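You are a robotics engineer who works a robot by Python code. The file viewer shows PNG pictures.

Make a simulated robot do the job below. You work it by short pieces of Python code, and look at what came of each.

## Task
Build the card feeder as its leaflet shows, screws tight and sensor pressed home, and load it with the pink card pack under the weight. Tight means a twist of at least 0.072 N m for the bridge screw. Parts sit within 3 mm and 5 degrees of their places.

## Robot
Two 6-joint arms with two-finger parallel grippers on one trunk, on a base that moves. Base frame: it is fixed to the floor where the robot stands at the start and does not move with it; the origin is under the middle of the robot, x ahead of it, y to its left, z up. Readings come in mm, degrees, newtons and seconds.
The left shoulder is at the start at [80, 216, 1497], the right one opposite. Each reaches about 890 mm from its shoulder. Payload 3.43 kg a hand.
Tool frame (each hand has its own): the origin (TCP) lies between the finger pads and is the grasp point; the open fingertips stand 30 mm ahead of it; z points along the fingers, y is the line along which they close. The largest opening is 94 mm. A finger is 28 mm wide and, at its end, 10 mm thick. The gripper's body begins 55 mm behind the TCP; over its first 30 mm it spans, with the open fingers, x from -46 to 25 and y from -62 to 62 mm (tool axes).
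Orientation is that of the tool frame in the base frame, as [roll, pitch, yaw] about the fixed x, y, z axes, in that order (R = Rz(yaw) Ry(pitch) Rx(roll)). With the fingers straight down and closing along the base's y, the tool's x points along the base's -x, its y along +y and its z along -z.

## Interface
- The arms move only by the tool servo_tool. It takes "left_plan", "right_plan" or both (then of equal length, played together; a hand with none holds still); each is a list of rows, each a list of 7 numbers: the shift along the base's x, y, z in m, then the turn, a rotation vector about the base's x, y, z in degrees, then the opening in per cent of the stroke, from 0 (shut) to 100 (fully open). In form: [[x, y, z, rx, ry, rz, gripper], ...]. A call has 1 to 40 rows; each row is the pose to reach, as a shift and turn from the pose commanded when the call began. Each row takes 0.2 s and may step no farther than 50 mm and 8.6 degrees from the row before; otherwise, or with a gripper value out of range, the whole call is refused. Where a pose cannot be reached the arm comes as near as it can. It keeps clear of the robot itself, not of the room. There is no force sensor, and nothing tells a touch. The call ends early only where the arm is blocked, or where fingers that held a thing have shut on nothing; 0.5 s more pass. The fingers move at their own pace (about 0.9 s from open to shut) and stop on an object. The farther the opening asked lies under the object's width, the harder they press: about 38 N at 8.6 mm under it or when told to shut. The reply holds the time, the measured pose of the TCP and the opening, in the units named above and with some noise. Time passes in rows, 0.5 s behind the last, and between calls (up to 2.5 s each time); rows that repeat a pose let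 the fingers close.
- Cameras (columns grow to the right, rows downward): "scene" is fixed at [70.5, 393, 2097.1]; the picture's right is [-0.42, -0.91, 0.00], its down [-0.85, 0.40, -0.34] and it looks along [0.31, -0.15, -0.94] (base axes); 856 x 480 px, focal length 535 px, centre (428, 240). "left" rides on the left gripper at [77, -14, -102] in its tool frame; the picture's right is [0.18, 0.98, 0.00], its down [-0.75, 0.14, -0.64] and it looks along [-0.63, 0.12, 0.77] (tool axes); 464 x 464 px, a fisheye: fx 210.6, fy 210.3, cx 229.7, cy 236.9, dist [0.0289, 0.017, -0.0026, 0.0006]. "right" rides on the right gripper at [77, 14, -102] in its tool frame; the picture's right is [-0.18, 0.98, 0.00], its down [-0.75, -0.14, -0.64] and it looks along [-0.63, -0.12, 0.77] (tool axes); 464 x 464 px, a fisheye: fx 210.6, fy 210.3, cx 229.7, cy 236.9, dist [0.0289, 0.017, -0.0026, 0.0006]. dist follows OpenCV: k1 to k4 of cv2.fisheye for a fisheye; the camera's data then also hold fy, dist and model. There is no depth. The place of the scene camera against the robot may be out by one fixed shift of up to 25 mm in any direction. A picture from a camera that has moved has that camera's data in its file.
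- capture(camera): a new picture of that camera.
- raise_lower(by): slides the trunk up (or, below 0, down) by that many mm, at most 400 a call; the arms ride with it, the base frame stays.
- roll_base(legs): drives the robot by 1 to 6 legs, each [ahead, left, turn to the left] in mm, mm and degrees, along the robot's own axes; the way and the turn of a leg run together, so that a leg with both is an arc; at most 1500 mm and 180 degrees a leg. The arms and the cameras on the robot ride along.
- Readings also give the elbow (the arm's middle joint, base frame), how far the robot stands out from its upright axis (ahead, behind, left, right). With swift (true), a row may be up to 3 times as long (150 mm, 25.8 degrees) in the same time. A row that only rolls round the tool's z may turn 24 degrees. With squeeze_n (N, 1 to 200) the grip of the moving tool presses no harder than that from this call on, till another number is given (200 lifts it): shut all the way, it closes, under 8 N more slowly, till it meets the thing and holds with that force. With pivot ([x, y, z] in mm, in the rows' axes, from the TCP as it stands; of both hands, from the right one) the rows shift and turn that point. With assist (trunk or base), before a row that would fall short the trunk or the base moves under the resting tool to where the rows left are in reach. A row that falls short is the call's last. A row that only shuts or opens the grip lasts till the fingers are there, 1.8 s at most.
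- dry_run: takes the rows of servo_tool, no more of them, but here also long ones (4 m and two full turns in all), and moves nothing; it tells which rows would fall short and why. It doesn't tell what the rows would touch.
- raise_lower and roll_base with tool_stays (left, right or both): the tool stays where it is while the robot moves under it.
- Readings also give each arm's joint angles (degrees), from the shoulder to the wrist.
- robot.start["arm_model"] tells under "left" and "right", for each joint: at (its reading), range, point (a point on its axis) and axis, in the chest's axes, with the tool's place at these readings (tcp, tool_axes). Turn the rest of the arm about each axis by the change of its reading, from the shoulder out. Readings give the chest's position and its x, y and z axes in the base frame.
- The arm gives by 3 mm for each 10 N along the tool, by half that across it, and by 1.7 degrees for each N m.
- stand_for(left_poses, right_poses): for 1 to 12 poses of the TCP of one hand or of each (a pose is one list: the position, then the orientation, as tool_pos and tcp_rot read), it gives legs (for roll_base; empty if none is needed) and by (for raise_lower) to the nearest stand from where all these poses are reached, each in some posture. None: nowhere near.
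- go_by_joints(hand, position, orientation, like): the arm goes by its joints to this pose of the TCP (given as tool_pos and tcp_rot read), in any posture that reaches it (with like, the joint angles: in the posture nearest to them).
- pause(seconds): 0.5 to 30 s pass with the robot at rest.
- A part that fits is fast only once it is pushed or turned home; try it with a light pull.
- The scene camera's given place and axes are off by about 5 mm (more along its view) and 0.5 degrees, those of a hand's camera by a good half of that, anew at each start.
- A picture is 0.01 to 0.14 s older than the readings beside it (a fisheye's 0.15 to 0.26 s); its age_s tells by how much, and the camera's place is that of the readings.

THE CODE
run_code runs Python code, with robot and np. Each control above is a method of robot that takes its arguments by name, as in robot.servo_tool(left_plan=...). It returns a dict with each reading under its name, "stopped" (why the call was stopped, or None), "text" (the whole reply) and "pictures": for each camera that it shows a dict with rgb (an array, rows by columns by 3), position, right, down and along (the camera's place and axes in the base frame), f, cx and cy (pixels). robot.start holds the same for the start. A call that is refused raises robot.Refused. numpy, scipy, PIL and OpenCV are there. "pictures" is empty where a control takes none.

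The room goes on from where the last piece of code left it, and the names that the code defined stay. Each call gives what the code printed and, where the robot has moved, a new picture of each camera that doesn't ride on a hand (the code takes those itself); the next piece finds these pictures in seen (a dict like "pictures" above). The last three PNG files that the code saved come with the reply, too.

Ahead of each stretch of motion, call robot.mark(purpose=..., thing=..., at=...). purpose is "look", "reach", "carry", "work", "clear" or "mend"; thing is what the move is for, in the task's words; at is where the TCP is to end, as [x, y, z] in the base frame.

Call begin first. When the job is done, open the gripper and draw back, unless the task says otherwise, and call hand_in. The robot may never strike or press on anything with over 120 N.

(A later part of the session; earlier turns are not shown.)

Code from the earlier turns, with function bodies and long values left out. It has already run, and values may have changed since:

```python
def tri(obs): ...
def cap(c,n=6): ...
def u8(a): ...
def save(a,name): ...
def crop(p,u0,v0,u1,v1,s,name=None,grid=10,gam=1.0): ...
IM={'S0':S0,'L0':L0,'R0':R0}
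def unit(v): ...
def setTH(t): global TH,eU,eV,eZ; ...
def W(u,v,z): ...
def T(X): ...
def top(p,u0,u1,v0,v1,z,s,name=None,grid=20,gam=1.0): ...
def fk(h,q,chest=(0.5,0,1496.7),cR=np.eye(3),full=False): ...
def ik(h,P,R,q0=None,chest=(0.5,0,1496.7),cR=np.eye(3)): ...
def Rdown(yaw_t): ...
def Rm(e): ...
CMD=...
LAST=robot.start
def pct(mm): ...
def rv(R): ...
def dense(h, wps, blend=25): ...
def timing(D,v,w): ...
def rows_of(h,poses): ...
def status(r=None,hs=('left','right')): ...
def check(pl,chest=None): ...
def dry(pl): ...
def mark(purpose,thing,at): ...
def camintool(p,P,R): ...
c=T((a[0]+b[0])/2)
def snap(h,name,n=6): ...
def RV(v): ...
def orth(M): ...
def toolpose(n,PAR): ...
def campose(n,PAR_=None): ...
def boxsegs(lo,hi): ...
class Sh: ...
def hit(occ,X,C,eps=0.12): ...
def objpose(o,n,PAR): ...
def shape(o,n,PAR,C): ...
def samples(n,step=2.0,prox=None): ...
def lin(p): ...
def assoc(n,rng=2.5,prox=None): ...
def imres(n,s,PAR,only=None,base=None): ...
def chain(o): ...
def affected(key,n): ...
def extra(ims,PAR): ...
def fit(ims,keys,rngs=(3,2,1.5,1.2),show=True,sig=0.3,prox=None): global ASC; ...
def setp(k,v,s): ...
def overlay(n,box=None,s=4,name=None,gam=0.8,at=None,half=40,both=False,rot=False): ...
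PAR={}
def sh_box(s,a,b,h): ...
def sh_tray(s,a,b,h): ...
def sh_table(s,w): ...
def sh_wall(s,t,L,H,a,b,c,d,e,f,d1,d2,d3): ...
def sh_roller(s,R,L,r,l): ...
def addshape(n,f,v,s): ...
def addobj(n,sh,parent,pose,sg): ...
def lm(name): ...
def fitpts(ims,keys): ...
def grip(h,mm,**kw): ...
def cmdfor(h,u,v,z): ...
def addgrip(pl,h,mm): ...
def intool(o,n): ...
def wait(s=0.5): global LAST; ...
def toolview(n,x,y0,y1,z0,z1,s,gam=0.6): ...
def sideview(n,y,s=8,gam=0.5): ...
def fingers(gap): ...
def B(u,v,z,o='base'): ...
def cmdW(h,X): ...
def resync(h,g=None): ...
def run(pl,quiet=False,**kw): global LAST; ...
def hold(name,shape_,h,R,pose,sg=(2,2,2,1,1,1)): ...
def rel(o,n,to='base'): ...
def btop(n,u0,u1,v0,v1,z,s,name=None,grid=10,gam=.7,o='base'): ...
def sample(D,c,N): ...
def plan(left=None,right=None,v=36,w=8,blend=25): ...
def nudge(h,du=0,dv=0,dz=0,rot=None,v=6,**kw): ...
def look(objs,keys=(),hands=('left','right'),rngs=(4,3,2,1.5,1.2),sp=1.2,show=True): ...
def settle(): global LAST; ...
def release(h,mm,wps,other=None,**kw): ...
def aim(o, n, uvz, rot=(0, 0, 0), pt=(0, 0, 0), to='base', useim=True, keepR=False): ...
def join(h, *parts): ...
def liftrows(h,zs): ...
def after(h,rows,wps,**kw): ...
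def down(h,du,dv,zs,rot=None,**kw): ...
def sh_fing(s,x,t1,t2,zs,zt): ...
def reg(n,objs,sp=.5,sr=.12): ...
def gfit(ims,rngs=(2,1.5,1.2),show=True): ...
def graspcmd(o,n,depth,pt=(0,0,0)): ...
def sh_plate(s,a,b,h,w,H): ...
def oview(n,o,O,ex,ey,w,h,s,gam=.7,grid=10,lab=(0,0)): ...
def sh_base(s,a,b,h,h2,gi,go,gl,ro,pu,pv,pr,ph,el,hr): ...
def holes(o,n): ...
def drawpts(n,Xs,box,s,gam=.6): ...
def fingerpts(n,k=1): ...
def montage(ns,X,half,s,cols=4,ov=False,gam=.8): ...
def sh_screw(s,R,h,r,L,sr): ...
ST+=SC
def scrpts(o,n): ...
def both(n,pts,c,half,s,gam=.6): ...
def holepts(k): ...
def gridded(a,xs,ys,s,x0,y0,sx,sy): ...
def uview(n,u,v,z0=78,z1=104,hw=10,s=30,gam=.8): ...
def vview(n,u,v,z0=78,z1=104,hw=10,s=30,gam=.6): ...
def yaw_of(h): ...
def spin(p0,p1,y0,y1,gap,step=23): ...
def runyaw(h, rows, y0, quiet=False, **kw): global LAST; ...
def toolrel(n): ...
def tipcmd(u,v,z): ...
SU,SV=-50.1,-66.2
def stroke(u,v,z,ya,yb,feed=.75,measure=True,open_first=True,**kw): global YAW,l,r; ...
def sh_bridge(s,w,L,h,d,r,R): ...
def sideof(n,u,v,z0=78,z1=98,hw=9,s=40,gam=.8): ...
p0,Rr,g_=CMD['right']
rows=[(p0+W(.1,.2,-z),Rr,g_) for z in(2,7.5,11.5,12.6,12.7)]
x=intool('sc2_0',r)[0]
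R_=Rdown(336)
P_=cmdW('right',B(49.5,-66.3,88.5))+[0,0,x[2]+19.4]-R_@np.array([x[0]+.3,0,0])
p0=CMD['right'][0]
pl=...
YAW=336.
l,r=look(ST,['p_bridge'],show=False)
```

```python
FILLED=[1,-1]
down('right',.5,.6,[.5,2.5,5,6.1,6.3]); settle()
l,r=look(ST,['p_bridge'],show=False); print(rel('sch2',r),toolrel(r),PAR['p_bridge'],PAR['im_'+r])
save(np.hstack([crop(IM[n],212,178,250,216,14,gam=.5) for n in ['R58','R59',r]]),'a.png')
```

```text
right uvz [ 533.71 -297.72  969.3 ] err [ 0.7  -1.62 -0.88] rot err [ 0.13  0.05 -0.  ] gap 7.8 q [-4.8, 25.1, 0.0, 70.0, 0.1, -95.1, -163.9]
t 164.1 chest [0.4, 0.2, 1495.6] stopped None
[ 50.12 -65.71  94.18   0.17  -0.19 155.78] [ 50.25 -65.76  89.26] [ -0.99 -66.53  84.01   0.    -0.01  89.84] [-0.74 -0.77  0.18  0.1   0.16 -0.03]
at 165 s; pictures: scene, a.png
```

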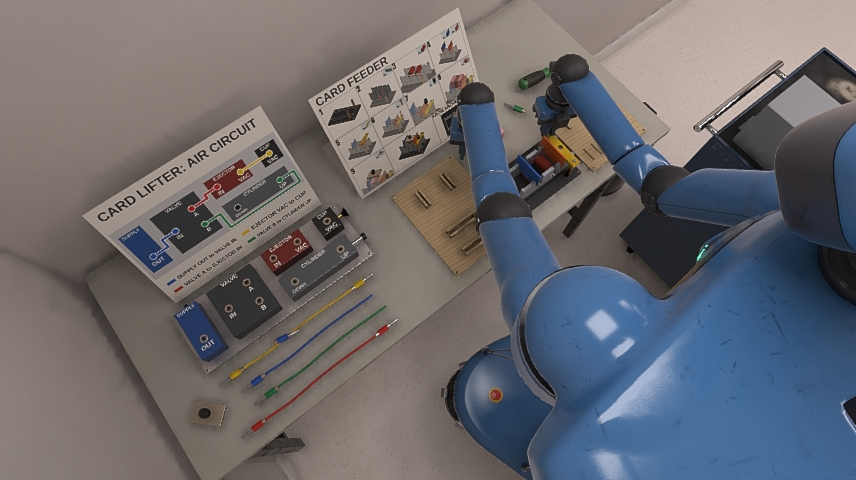

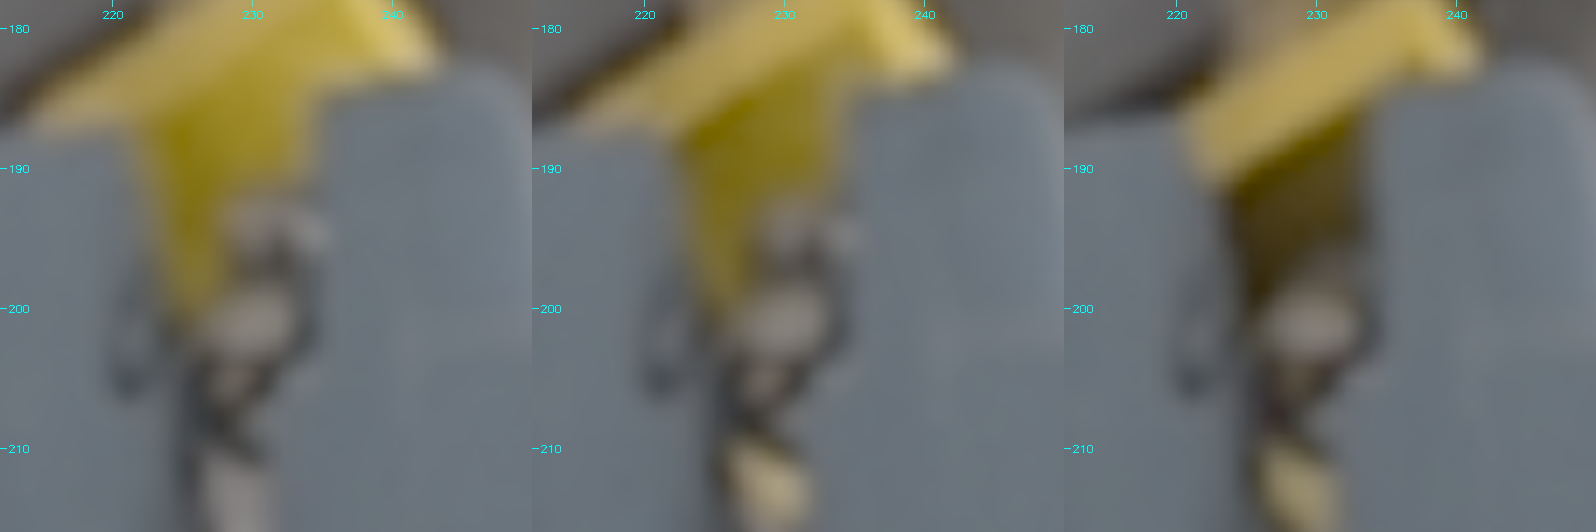

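```python
mark('work','second bridge screw',CMD['right'][0]-[0,0,3])
down('right',.4,-.3,[.2,1.3,2.3],squeeze_n=200); settle()
l,r=look(ST,['p_bridge'],show=False); print(rel('sch2',r),toolrel(r),PAR['p_bridge'],PAR['im_'+r]); ra=r
p0=CMD['right'][0]
YAW=runyaw('right',spin(p0-[0,0,.2],p0+W(-.3,0,-1.0),YAW,3,0.),YAW); settle()
l,r=look(ST,['p_bridge'],show=False); print(rel('sch2',r),toolrel(r),PAR['p_bridge'],PAR['im_'+r])
save(np.hstack([crop(IM[n],212,178,250,216,14,gam=.5) for n in ['R60',ra,r]]),'a.png')
```

```text
right uvz [ 533.58 -298.71  966.6 ] err [ 0.18 -2.32 -1.28] rot err [ 0.09 -0.04  0.  ] gap 7.8 q [-4.7, 25.2, 0.0, 69.4, 0.1, -94.6, -164.0]
t 166.1 chest [0.5, -0.1, 1495.7] stopped None
[ 50.72 -66.73  91.87   0.06  -0.17 155.75] [ 50.85 -66.78  86.95] [ -0.53 -66.67  83.86  -0.    -0.    89.99] [-0.57 -1.48  0.17  0.07  0.08 -0.05]
right uvz [ 533.55 -298.4   965.5 ] err [ 0.44 -2.01 -1.38] rot err [ 0.19  0.11 -0.2 ] gap 7.8 q [-4.8, 25.1, 0.0, 69.2, 0.1, -94.4, 169.2]
t 170.2 chest [0.4, -0.5, 1496.9] stopped None
[  50.98  -66.43   90.63   -0.01    0.23 -177.27] [ 51.13 -66.41  85.71] [ -0.15 -66.32  84.    -0.    -0.    89.82] [ 0.   -1.12 -0.07  0.07  0.04 -0.07]
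at 171 s; pictures: scene, a.png
```

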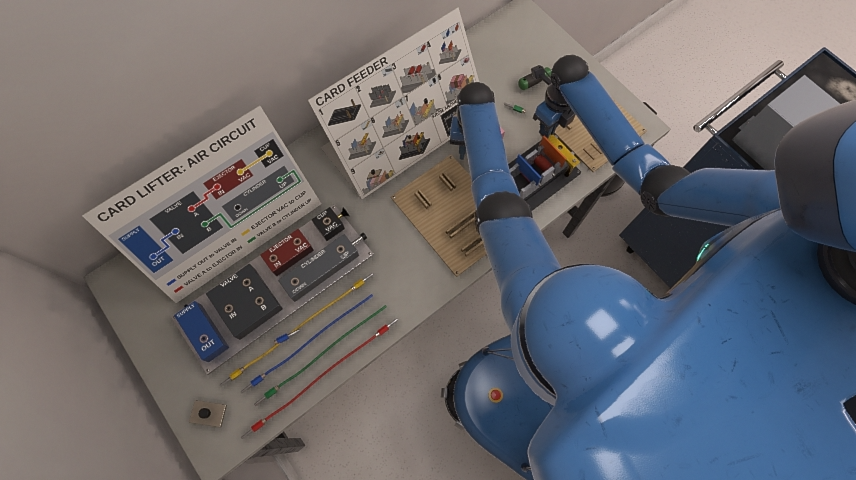

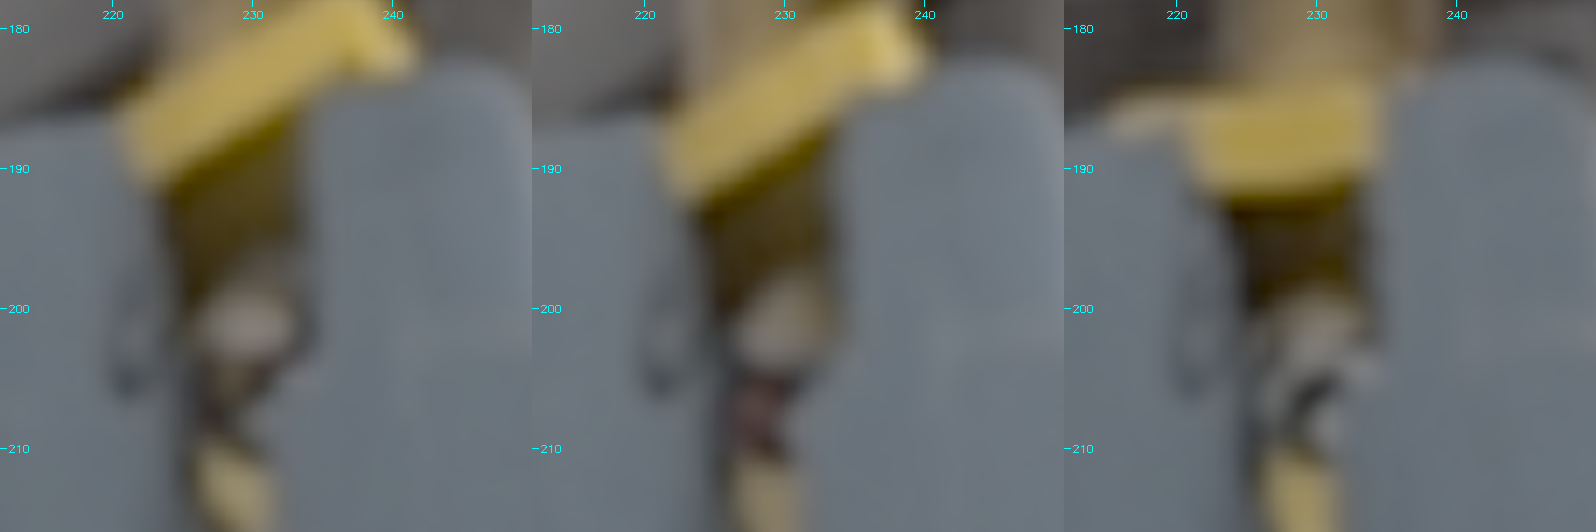

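```python
down('right',0,0,[-1.1,-2.1,-2.2]); settle()
l,r=look(ST,['p_bridge'],show=False,sp=2.5); print(r,toolrel(r),PAR['im_'+r],PAR['p_bridge'],LAST['right_finger_gap'])
```

```text
right uvz [ 533.55 -298.4   965.6 ] err [ 0.44 -2.01 -3.48] rot err [0.2  0.01 0.  ] gap 7.8 q [-4.8, 25.0, 0.0, 69.6, 0.2, -94.6, 168.9]
t 171.3 chest [2.2, -1.5, 1496.3] stopped None
R63 [ 51.1  -66.38  85.75] [ 0.   -1.11 -2.23  0.12  0.1   0.04] [ -0.46 -66.39  83.91   0.     0.    90.26] 7.8
at 172 s; pictures: scene
```

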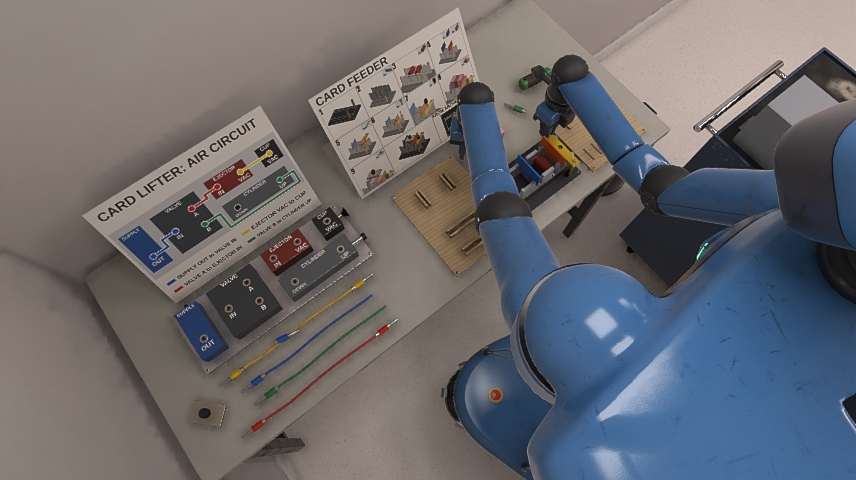

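```python
FU,FV=50.1,-66.1; BIAS=np.array([-.4,-.9,.1])
p0=CMD['right'][0]-[0,0,1.8]
YAW=runyaw('right',[(p0,YAW,0.),(p0,YAW,pct(15))],YAW,quiet=True)
stroke(FU,FV,86.8,336,3,feed=.65,measure=False,open_first=False,squeeze_n=25)
for z in(86.6,86.4): stroke(FU,FV,z,336,3,feed=.65,measure=False)
o=stroke(FU,FV,86.2,336,3,feed=.65)
def unwind_look(u,v,z,yaw):
    global YAW,l,r
    p0=CMD['right'][0]; pa=tipcmd(u,v,z); g_=pct(15)
    YAW=runyaw('right',[(p0,YAW,g_),(pa,YAW+8,g_)]+spin(pa,pa,YAW+8,yaw,g_),YAW,quiet=True); settle()
    l,r=look(ST,['p_bridge'],show=False); print(toolrel(r),PAR['im_'+r],PAR['p_bridge'])
unwind_look(FU,FV,89,88)
save(np.hstack([sideof(l,FU,FV),sideof(r,FU,FV,gam=.6)]),'a.png')
```

```text
gap 7.8
gap 7.8
gap 7.8
R64 R65 [ 49.16 -66.    86.53] [ 49.52 -66.57  85.92] sank 0.60 im [-1.   -1.25  0.47 -0.31 -0.03 -0.19] gap 7.2 7.2 bridge [ -0.35 -66.5   83.95  89.99]
[ 49.42 -65.19  88.54] [-1.    0.01 -0.36 -0.04  0.08  0.1 ] [ -0.23 -65.89  84.13   0.     0.02  89.75]
elevation 25.2
elevation 59.2
at 210 s; pictures: scene, a.png
```

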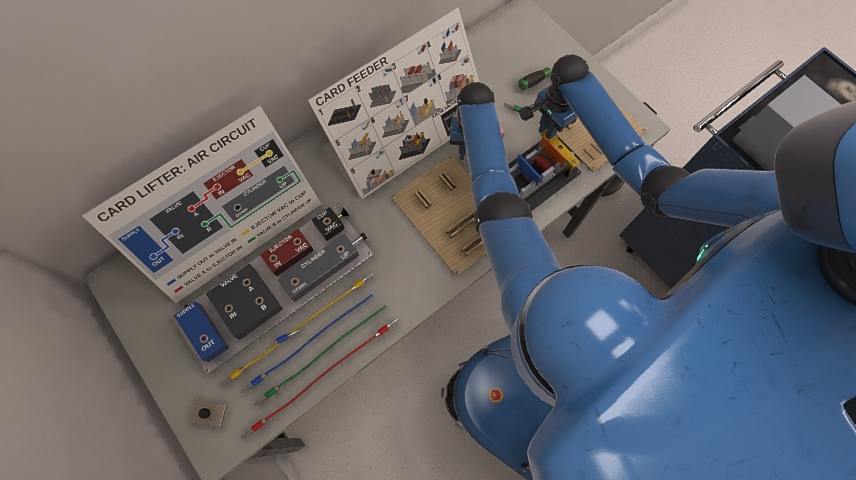

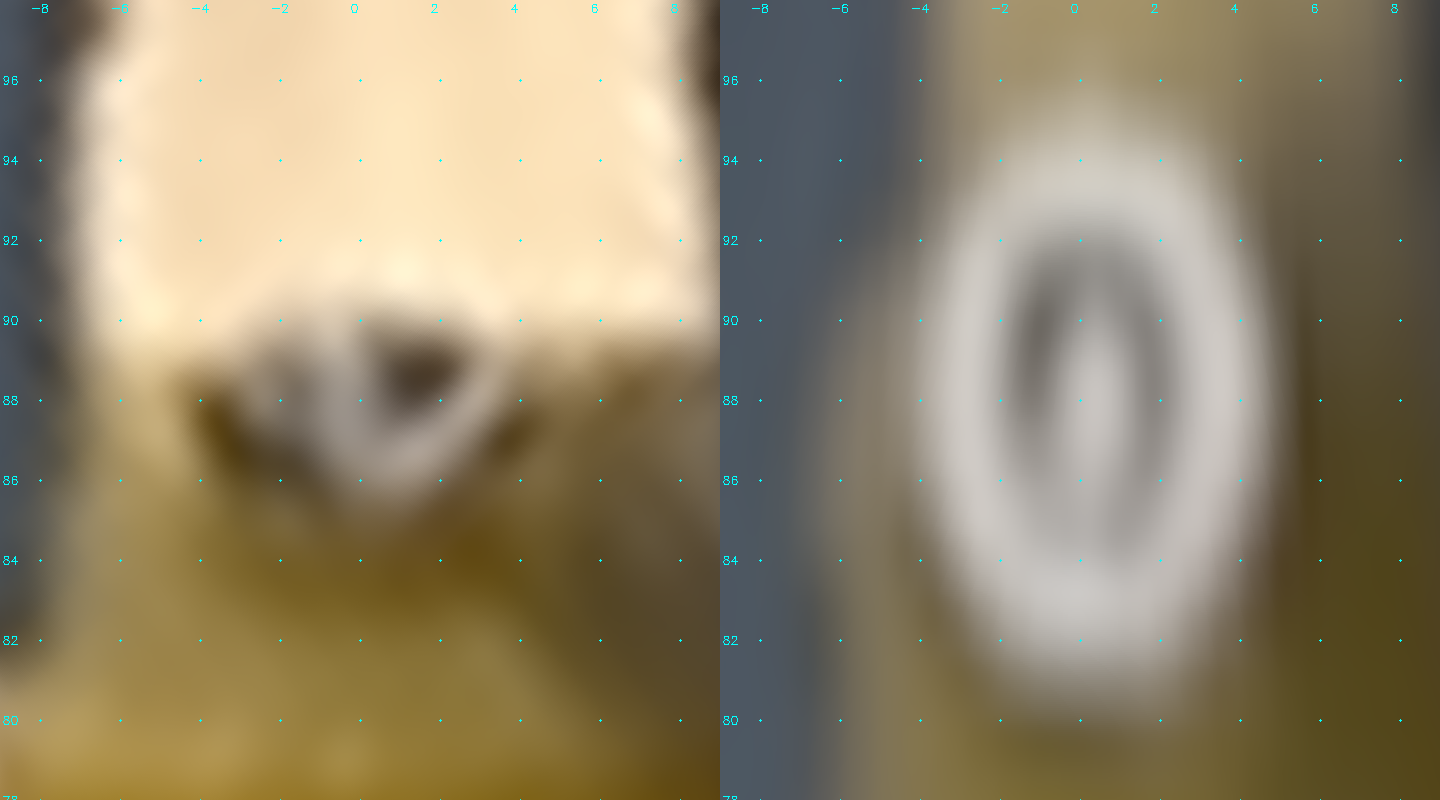

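```python
import inspect
print(YAW, BIAS, FU, FV, SU, SV)
status()
```

```text
88.0 [-0.4 -0.9  0.1] 50.1 -66.1 -50.1 -66.2
left uvz [ 609.71 -109.21  950.  ] err [ 1.71 -1.21  0.  ] rot err [-0.07  0.21  0.3 ] gap 19.9 q [-19.2, 40.5, 0.0, 39.9, 0.1, -80.5, -13.7]
right uvz [ 532.83 -296.6   969.  ] err [ 0.36 -0.37 -1.  ] rot err [-0.09  0.2   0.3 ] gap 15.7 q [-4.9, 25.0, 0.0, 70.0, 0.0, -95.2, 83.9]
t 210.2 chest [-0.7, -0.3, 1496.1] stopped None
at 210 s; pictures: none, as the robot has not moved
```

```python
mark('work','bridge screw',tipcmd(FU,FV,85.3))
ra,rb=stroke(FU,FV,85.9,336,3,feed=.65,open_first=False)
l,=look(ST,hands=('left',),show=False)
```

```text
R67 R68 [ 49.78 -66.36  86.41] [ 49.97 -66.44  85.9 ] sank 0.50 im [-0.52 -1.24  0.75 -0.09  0.06 -0.02] gap 7.7 7.6 bridge [ -0.13 -66.5   83.92  89.89]
at 219 s; pictures: scene
```

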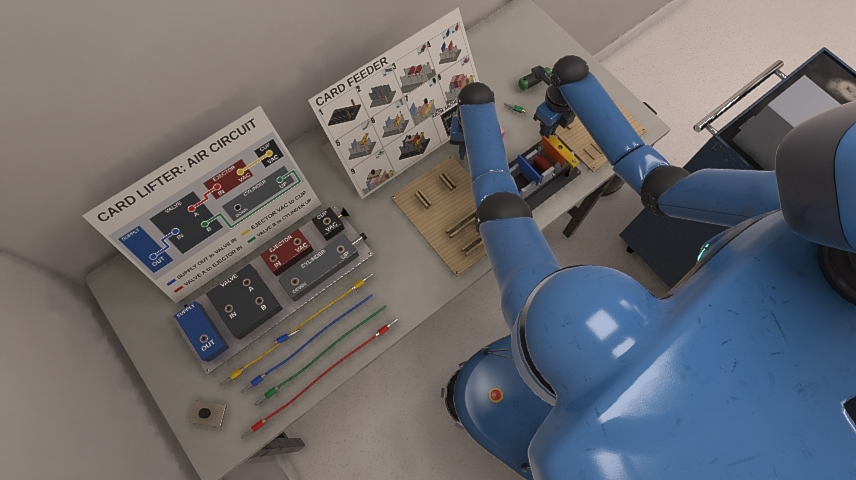

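```python
unwind_look(FU,FV,88.5,88)
print(l,r)
a=[]
for n in [k for k in IM if k[0]=='L' and k[1:].isdigit() and int(k[1:])>=60]: print(n, end=' ')
save(np.hstack([sideof('R66',FU,FV) if 'R66' in IM else sideof(r,FU,FV), sideof(r,FU,FV)]),'a.png')
save(np.hstack([sideof('L66',FU,FV) if 'L66' in IM else sideof(l,FU,FV), sideof(l,FU,FV)]),'b.png')
```

```text
[ 50.51 -64.71  88.57] [-0.01  0.56  0.17 -0.17 -0.11 -0.15] [ -0.21 -65.88  83.94   0.01   0.01  89.8 ]
L70 R70
L60 L61 L62 L63 L66 L69 L70 elevation 59.2
elevation 58.9
elevation 25.2
elevation 25.2
at 221 s; pictures: scene, a.png, b.png
```

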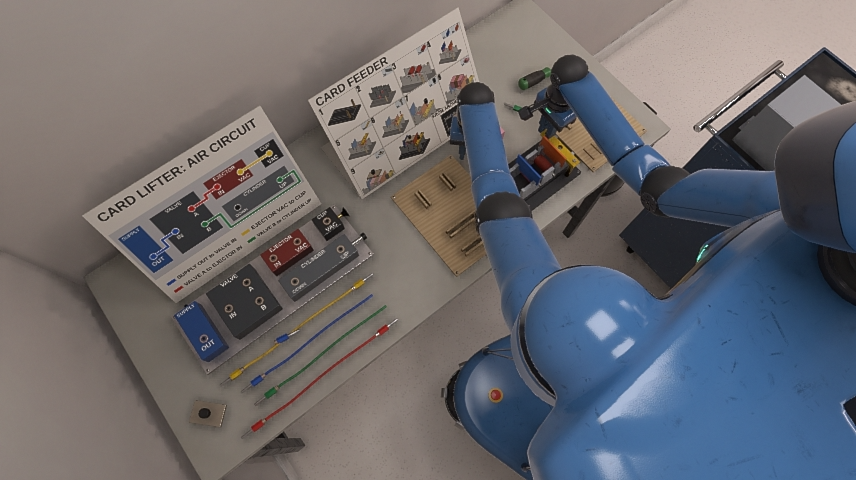

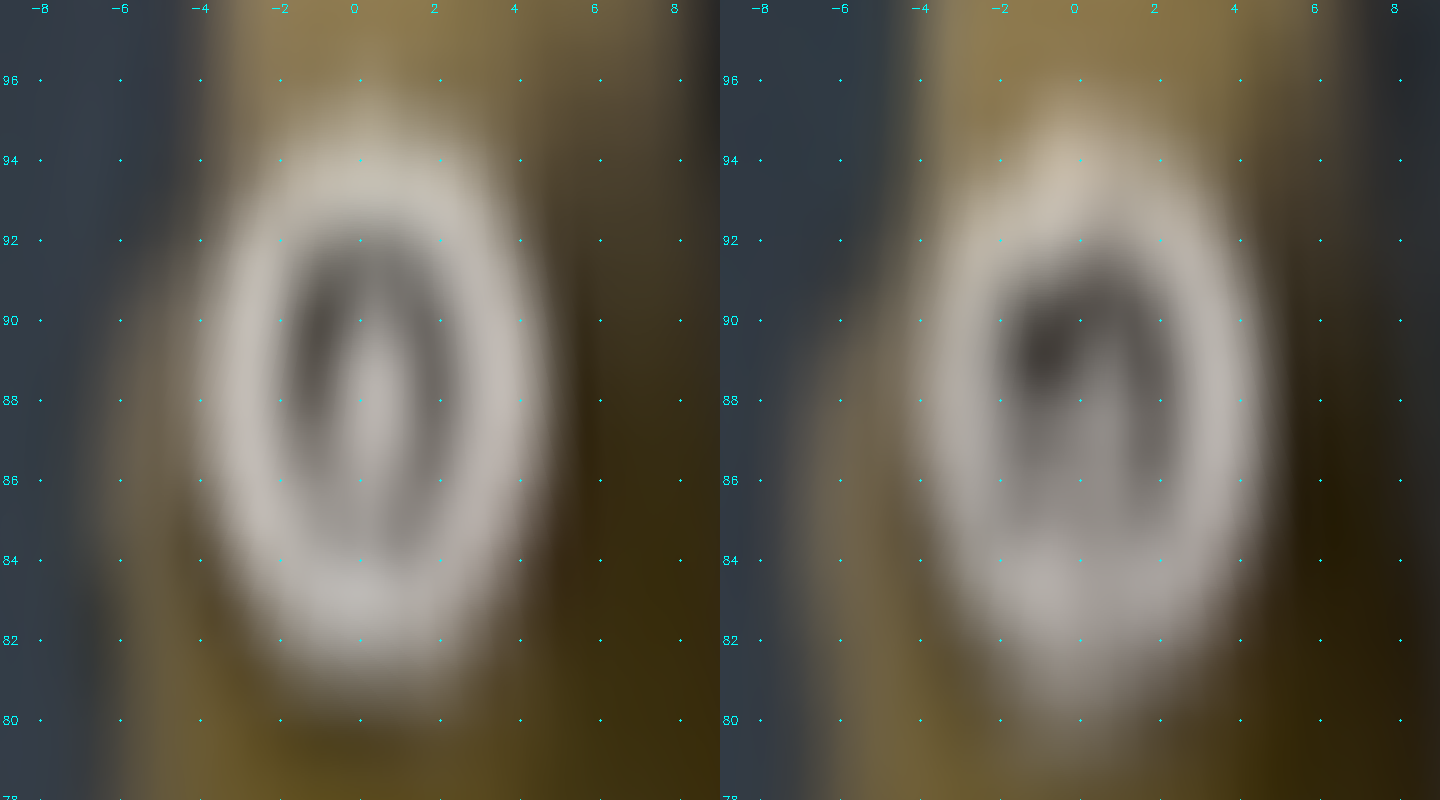

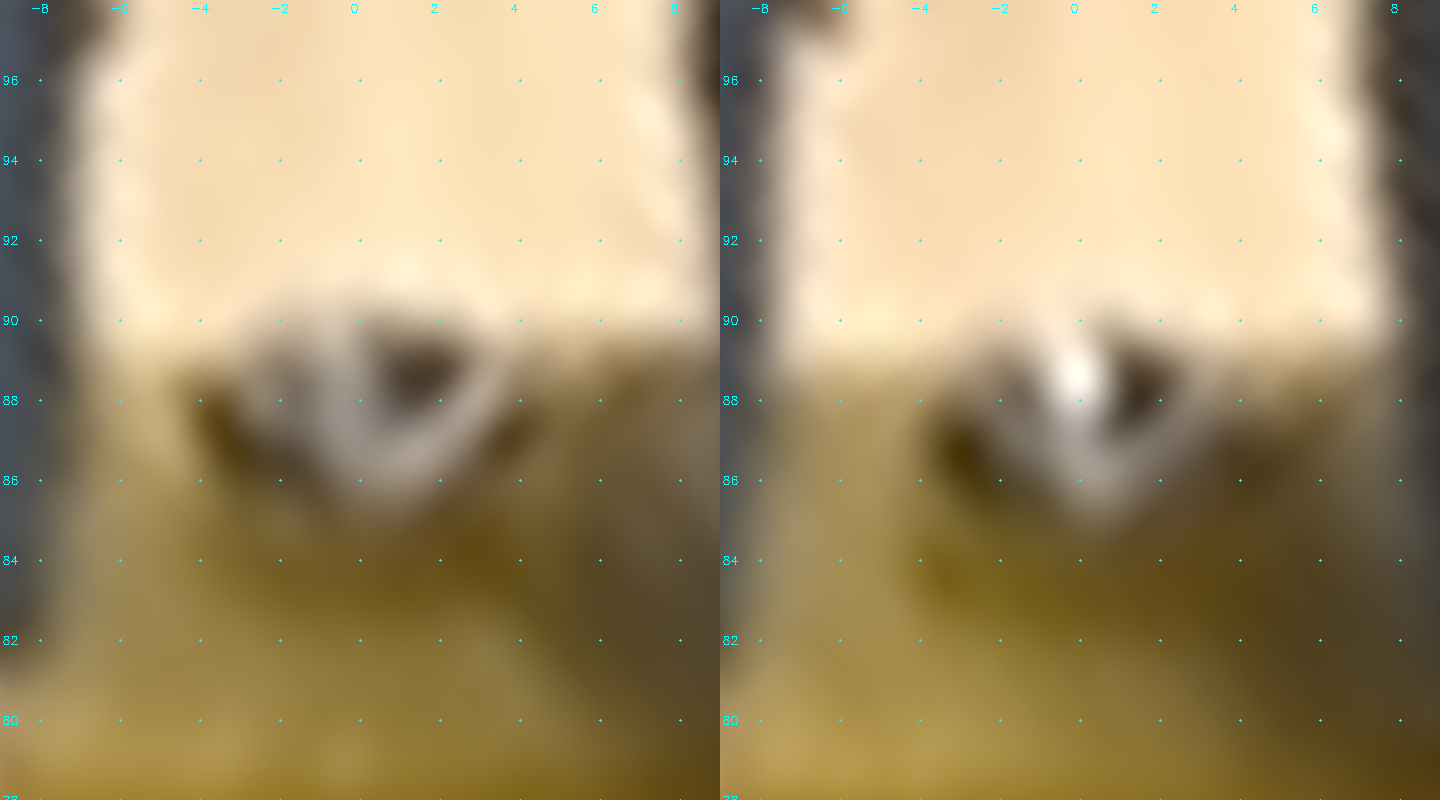

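```python
mark('work','bridge screw',tipcmd(FU,FV,84.8))
ra,rb=stroke(FU,FV,85.3,336,3,feed=.55,open_first=False)
print(PAR['im_'+ra],PAR['im_'+rb]); status()
for n in ['R64','R65','R67','R68']:
    if 'im_'+n in PAR: print(n,PAR['im_'+n],toolrel(n))
save(montage(['R67','R68',ra,rb],IM[rb]['cmd'][0]+np.array([0,0,-28]),22,8),'a.png')
```

```text
Traceback (most recent call last):
  File "code82", line 2, in <module>
    ra,rb=stroke(FU,FV,85.3,336,3,feed=.55,open_first=False)
          ~~~~~~^^^^^^^^^^^^^^^^^^^^^^^^^^^^^^^^^^^^^^^^^^^^
  File "code67", line 9, in stroke
    YAW=runyaw('right',rows,YAW,quiet=True,**kw); settle()
  File "code64", line 11, in runyaw
    r=robot.servo_tool(**{h+'_plan':pl_},**kw); LAST=r
Refused: row 1 steps farther than a row can; nothing moved
at 221 s; pictures: scene
```

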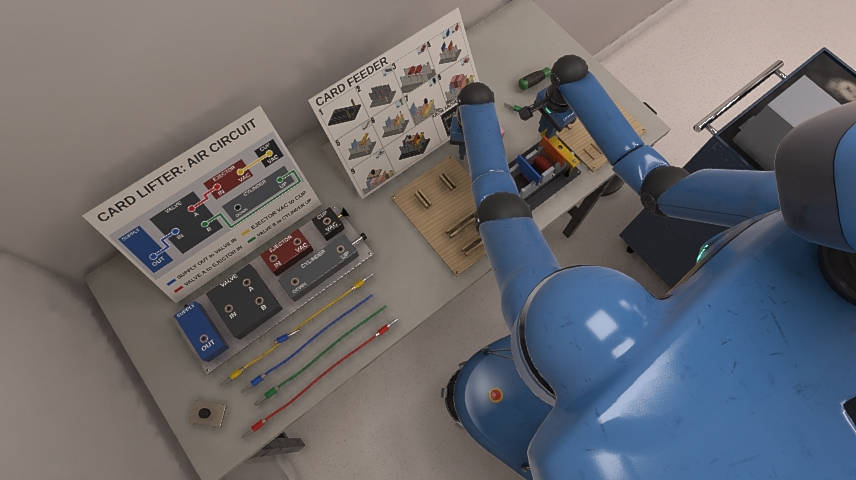

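```python
def stroke(u,v,z,ya,yb,feed=.75,measure=True,open_first=True,**kw):
    global YAW,l,r
    pa=tipcmd(u,v,z); p0=CMD['right'][0]; g_=pct(15); up=np.array([0,0,1.0])
    rows=([(p0,YAW,g_)]+spin(p0+up*.8,pa+up,YAW,ya,g_) if open_first else spin(p0,pa+up,YAW,ya,g_))
    rows[-1]=(pa,ya,g_); rows.append((pa,ya,0.))
    turn=spin(pa,pa-[0,0,feed],ya,yb,0.)
    if not measure:
        YAW=runyaw('right',rows+turn,YAW,quiet=True,**kw); print('gap',LAST['right_finger_gap']); return
    YAW=runyaw('right',rows,YAW,quiet=True,**kw); settle()
    ra,=look(ST,hands=('right',),show=False); ga=LAST['right_finger_gap']
    YAW=runyaw('right',turn,YAW,quiet=True); settle()
    r,=look(ST,['p_bridge'],hands=('right',),show=False)
    print(ra,r,toolrel(ra),toolrel(r),'sank %.2f'%(toolrel(ra)[2]-toolrel(r)[2]),'im',PAR['im_'+r],'gap',ga,LAST['right_finger_gap'],'bridge',PAR['p_bridge'][[0,1,2,5]])
    return ra,r
mark('work','bridge screw',tipcmd(FU,FV,84.8))
ra,rb=stroke(FU,FV,85.3,336,3,feed=.55,open_first=False)
print(PAR['im_'+ra],PAR['im_'+rb]); status()
for n in ['R64','R65','R67','R68']:
    if 'im_'+n in PAR: print(n,PAR['im_'+n],toolrel(n))
save(montage(['R67','R68',ra,rb],IM[rb]['cmd'][0]+np.array([0,0,-28]),22,8),'a.png')
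```

```text
R71 R72 [ 49.41 -66.37  85.49] [ 50.23 -66.44  85.56] sank -0.07 im [-0.37 -1.25  0.91 -0.06 -0.17 -0.24] gap 7.6 7.7 bridge [ -0.04 -66.5   83.91  90.07]
[-1.07 -1.08  0.29 -0.24  0.11  0.28] [-0.37 -1.25  0.91 -0.06 -0.17 -0.24]
left uvz [ 609.76 -109.43  949.9 ] err [ 1.76 -1.43 -0.1 ] rot err [0.   0.14 0.3 ] gap 19.9 q [-19.2, 40.5, 0.0, 39.9, 0.1, -80.5, -13.7]
right uvz [ 532.5  -297.14  964.8 ] err [ 0.04 -0.91 -0.95] rot err [ 0.02 -0.3  -0.2 ] gap 7.7 q [-4.8, 24.8, 0.0, 69.8, 0.0, -94.2, 169.3]
t 230.2 chest [0.5, -0.8, 1496.3] stopped None
R64 [-1.23 -0.69  0.43 -0.29  0.27 -0.03] [ 49.16 -66.    86.53]
R65 [-1.   -1.25  0.47 -0.31 -0.03 -0.19] [ 49.52 -66.57  85.92]
R67 [-0.65 -1.15  0.6  -0.09  0.21  0.24] [ 49.78 -66.36  86.41]
R68 [-0.52 -1.24  0.75 -0.09  0.06 -0.02] [ 49.97 -66.44  85.9 ]
at 230 s; pictures: scene, a.png
```

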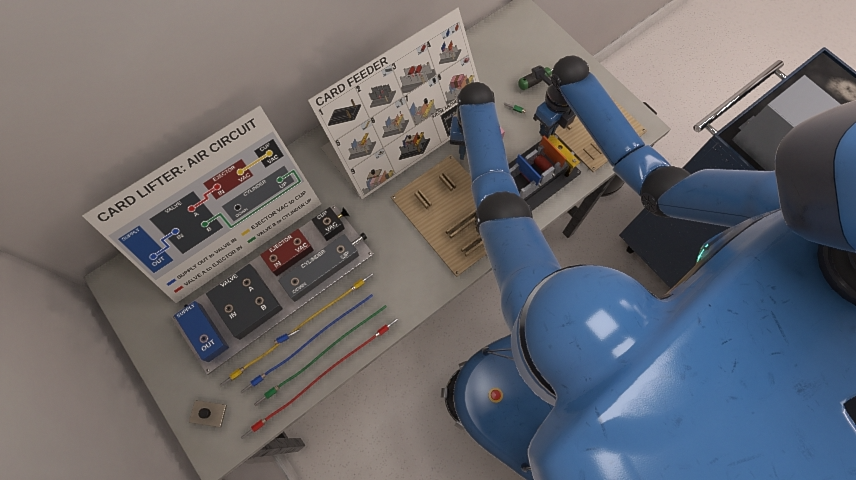

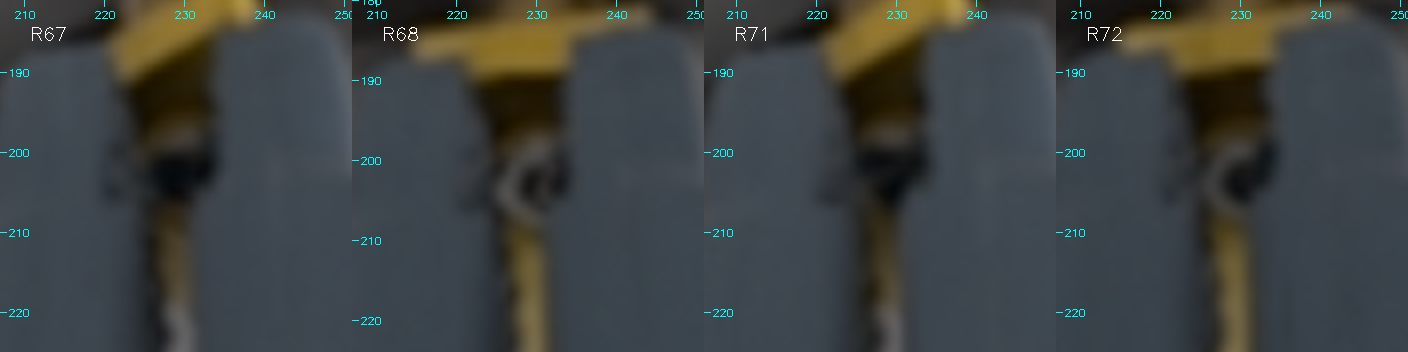

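```python
np.set_printoptions(precision=3,suppress=True)
H=[]
for i in range(3):
    r,=look(ST,hands=('right',),show=False); H.append(r); print(r,PAR['im_'+r],toolrel(r))
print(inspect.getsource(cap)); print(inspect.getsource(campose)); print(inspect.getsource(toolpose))
c=robot.capture(camera='right'); print({k:v for k,v in c.items() if k!='pictures'})
save(crop(IM[r],0,0,464,464,2,grid=0,gam=.7),'a.png')
l,=look(ST,hands=('left',),show=False)
save(montage([l],B(FU,FV,86),30,12,cols=1,gam=.6),'b.png')
```

```text
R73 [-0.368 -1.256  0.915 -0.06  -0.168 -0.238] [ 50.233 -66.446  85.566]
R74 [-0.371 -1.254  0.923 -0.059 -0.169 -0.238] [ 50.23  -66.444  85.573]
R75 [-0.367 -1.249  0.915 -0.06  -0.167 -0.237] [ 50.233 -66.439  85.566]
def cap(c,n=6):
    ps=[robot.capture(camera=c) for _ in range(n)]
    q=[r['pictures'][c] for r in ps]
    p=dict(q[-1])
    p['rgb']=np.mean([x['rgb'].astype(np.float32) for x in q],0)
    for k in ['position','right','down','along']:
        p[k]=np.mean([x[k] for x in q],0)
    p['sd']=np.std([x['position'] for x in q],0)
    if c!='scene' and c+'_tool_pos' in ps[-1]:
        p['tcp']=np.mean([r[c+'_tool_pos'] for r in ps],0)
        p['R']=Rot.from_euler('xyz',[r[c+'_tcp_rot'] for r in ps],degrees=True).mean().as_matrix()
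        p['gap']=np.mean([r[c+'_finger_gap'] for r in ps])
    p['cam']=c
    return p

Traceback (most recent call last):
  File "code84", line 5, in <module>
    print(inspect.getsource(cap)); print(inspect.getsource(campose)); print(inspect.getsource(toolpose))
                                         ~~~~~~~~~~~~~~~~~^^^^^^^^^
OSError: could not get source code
at 230 s; pictures: none, as the robot has not moved
```

```python
c=robot.capture(camera='right'); print({k:v for k,v in c.items() if k!='pictures'})
l,=look(ST,hands=('left',),show=False); l0=l
mark('clear','bridge screw',CMD['right'][0])
grip('right',15,quiet=True)
r,=look(ST,hands=('right',),show=False); print(r,PAR['im_'+r],toolrel(r))
settle()
l,r=look(ST,show=False); print(r,PAR['im_'+r],toolrel(r)); print(PAR['im_'+l0],PAR['im_'+l])
save(montage([l0,l],B(FU,FV,86),25,12,cols=2,gam=.6),'b.png')
save(montage(['R72',r],B(FU,FV,86),25,12,cols=2,gam=.6),'a.png')
```

```text
{'stopped': None, 'text': 'taken', 'taken': ''}
R77 [-0.218 -0.166  0.583  0.024  0.02  -0.054] [ 50.291 -65.313  85.233]
R78 [ 0.177 -1.46   1.098 -0.017  0.035 -0.038] [ 50.672 -66.63   85.748]
[ 0.347 -0.715 -0.388 -0.041  0.02   0.314] [ 0.328 -0.49  -0.31  -0.064  0.023  0.314]
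at 232 s; pictures: scene, b.png, a.png
```

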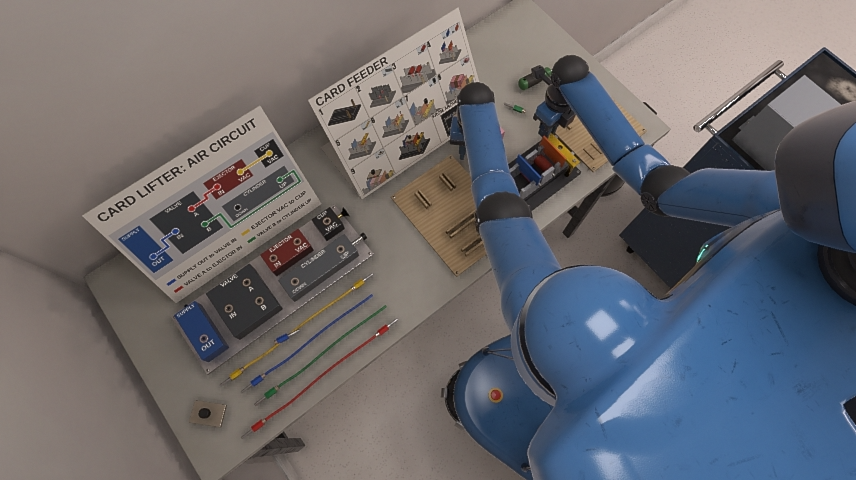

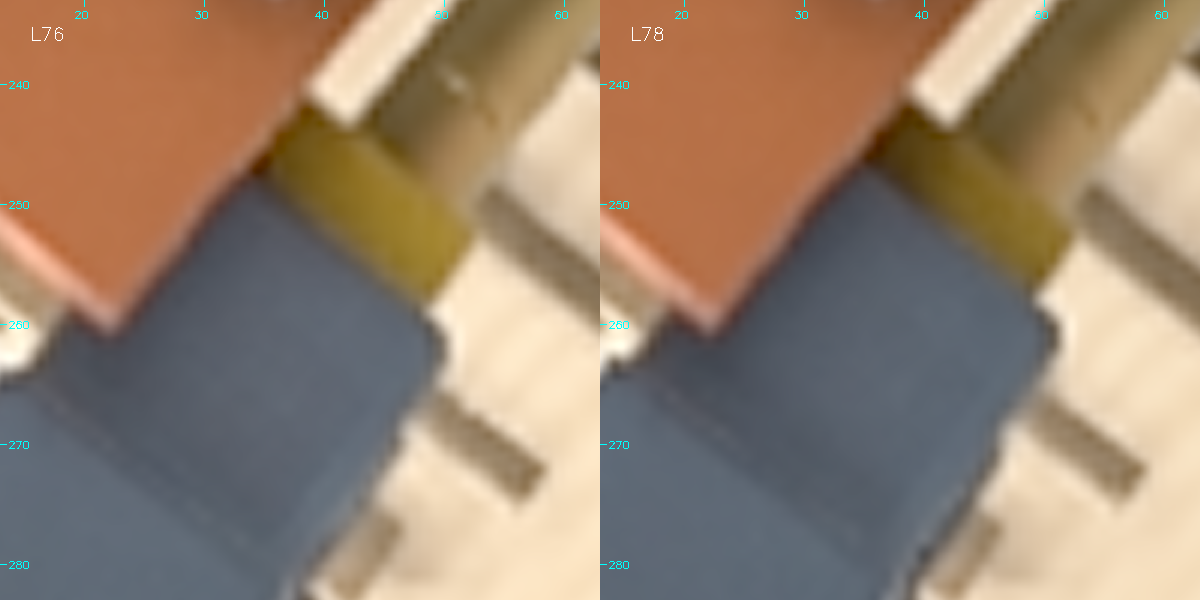

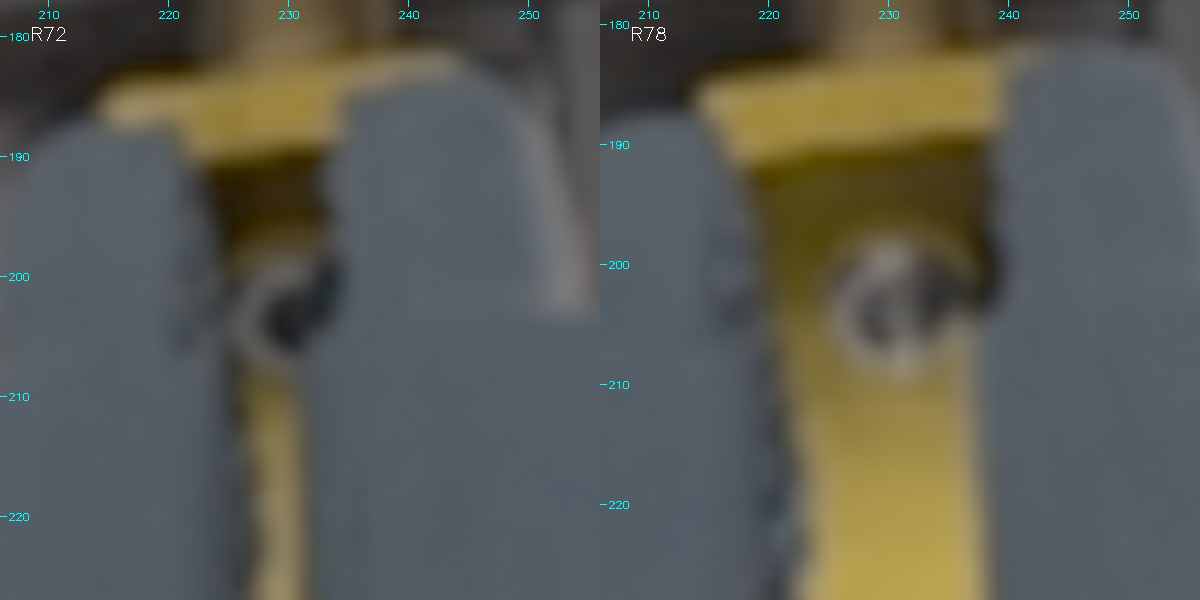

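```python
mark('work','bridge screw',tipcmd(FU,FV,84.7))
pa=tipcmd(FU,FV,84.7); p0=CMD['right'][0]; g_=pct(15); up=np.array([0,0,.8])
rows=spin(p0+up,pa+up,YAW,183,g_); rows[-1]=(pa,183,g_); rows.append((pa,183,0.))
YAW=runyaw('right',rows,YAW,quiet=True,squeeze_n=200)
ra,=look(ST,hands=('right',),show=False); print(ra,PAR['im_'+ra],toolrel(ra),LAST['right_finger_gap'],list(LAST['pictures']))
YAW=runyaw('right',spin(pa,pa,183,3,0.,step=15),YAW,quiet=True)
rb,=look(ST,hands=('right',),show=False); print(rb,PAR['im_'+rb],toolrel(rb),LAST['right_finger_gap'])
print(LAST['text'])
save(montage(['R72',ra,rb],B(FU,FV,86),22,10,cols=3,gam=.6),'a.png')
```

```text
R79 [ 0.029 -0.942  1.02   0.359 -0.026 -0.102] [ 50.527 -66.     85.62 ] 7.2 []
R80 [ 0.679 -1.44   0.737 -0.048  0.158  0.209] [ 51.111 -66.627  85.337] 7.0
t: 237.9
left_tool_pos: [618.9, 27.5, 949.9]
left_tcp_rot: [-179.8, -0.1, 147.1]
left_finger_gap: 19.9
left_joint angles: [-19.2, 40.5, 0.0, 39.9, 0.1, -80.5, -13.7]
left_elbow: [331.0, 127.8, 1247.1]
right_tool_pos: [585.1, -173.2, 966.1]
right_tcp_rot: [180.0, 0.4, 15.9]
right_finger_gap: 7.0
right_joint angles: [-4.8, 25.2, 0.0, 69.1, 0.0, -94.6, 168.8]
right_elbow: [267.5, -201.5, 1182.0]
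right joints allow a turn about the tool's z of: [0.0, -340.0]
trunk travel left (down, up): [-828.0, 12.0]
robot x, y, heading: [1.0, -0.1, 0.1]
stands out: [688.0, 332.0, 305.0, 305.0]
chest position: [0.4, -0.5, 1496.2]
chest axes: [[1.0, 0.0, -0.0004], [0.0, 1.0, 0.0], [0.0004, 0.0, 1.0]]
at 238 s; pictures: scene, a.png
```

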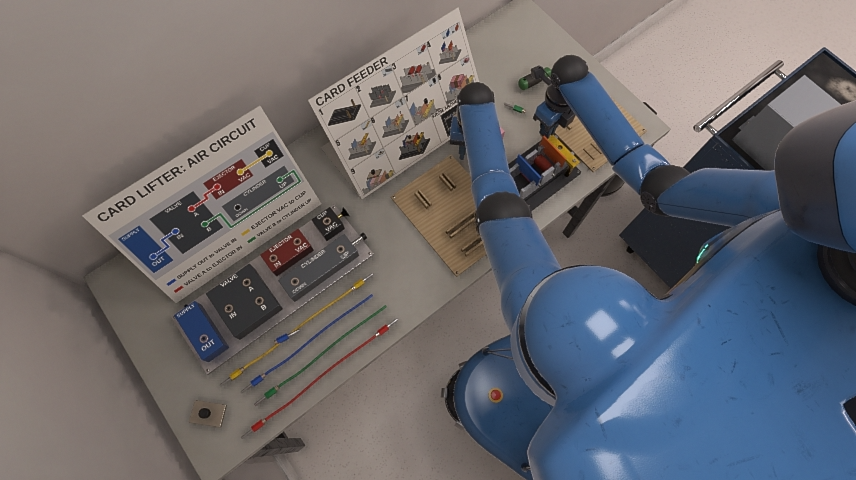

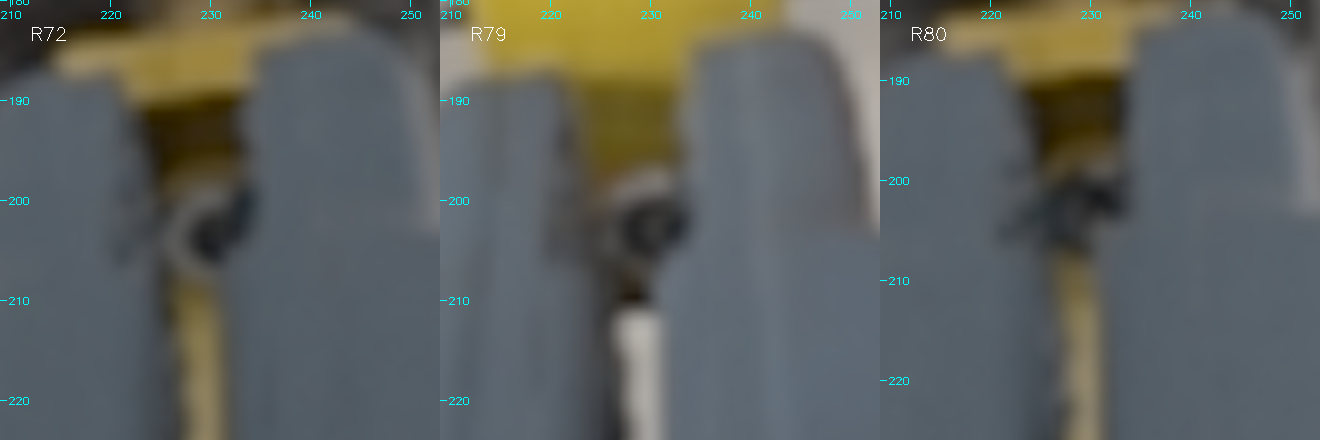

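```python
settle()
r,=look(ST,hands=('right',),show=False); print(r,PAR['im_'+r],toolrel(r),LAST['right_finger_gap'])
mark('work','bridge screw',pa+[0,0,3])
YAW=runyaw('right',[(pa+[0,0,1.5],YAW,0.),(pa+[0,0,3],YAW,0.)],YAW,quiet=True)
l,r=look(ST,show=False); print(r,PAR['im_'+r],toolrel(r),LAST['right_finger_gap'],LAST['right_tool_pos'],PAR['im_'+l])
save(montage([rb,r],B(FU,FV,86),22,10,cols=2,gam=.6),'a.png')
save(np.hstack([overlay(l,(0,120,200,320),4),overlay(r,(130,130,330,330),4)]),'b.png')
```

```text
R81 [-0.276 -1.122  1.06  -0.074  0.263  0.214] [ 50.102 -66.319  85.66 ] 7.0
R82 [-0.21  -1.217 -1.919 -0.04   0.302  0.213] [ 50.149 -66.396  85.681] 7.0 [585.2, -173.1, 966.1] [ 0.306 -0.465 -0.283 -0.063  0.022  0.319]
at 239 s; pictures: scene, a.png, b.png
```

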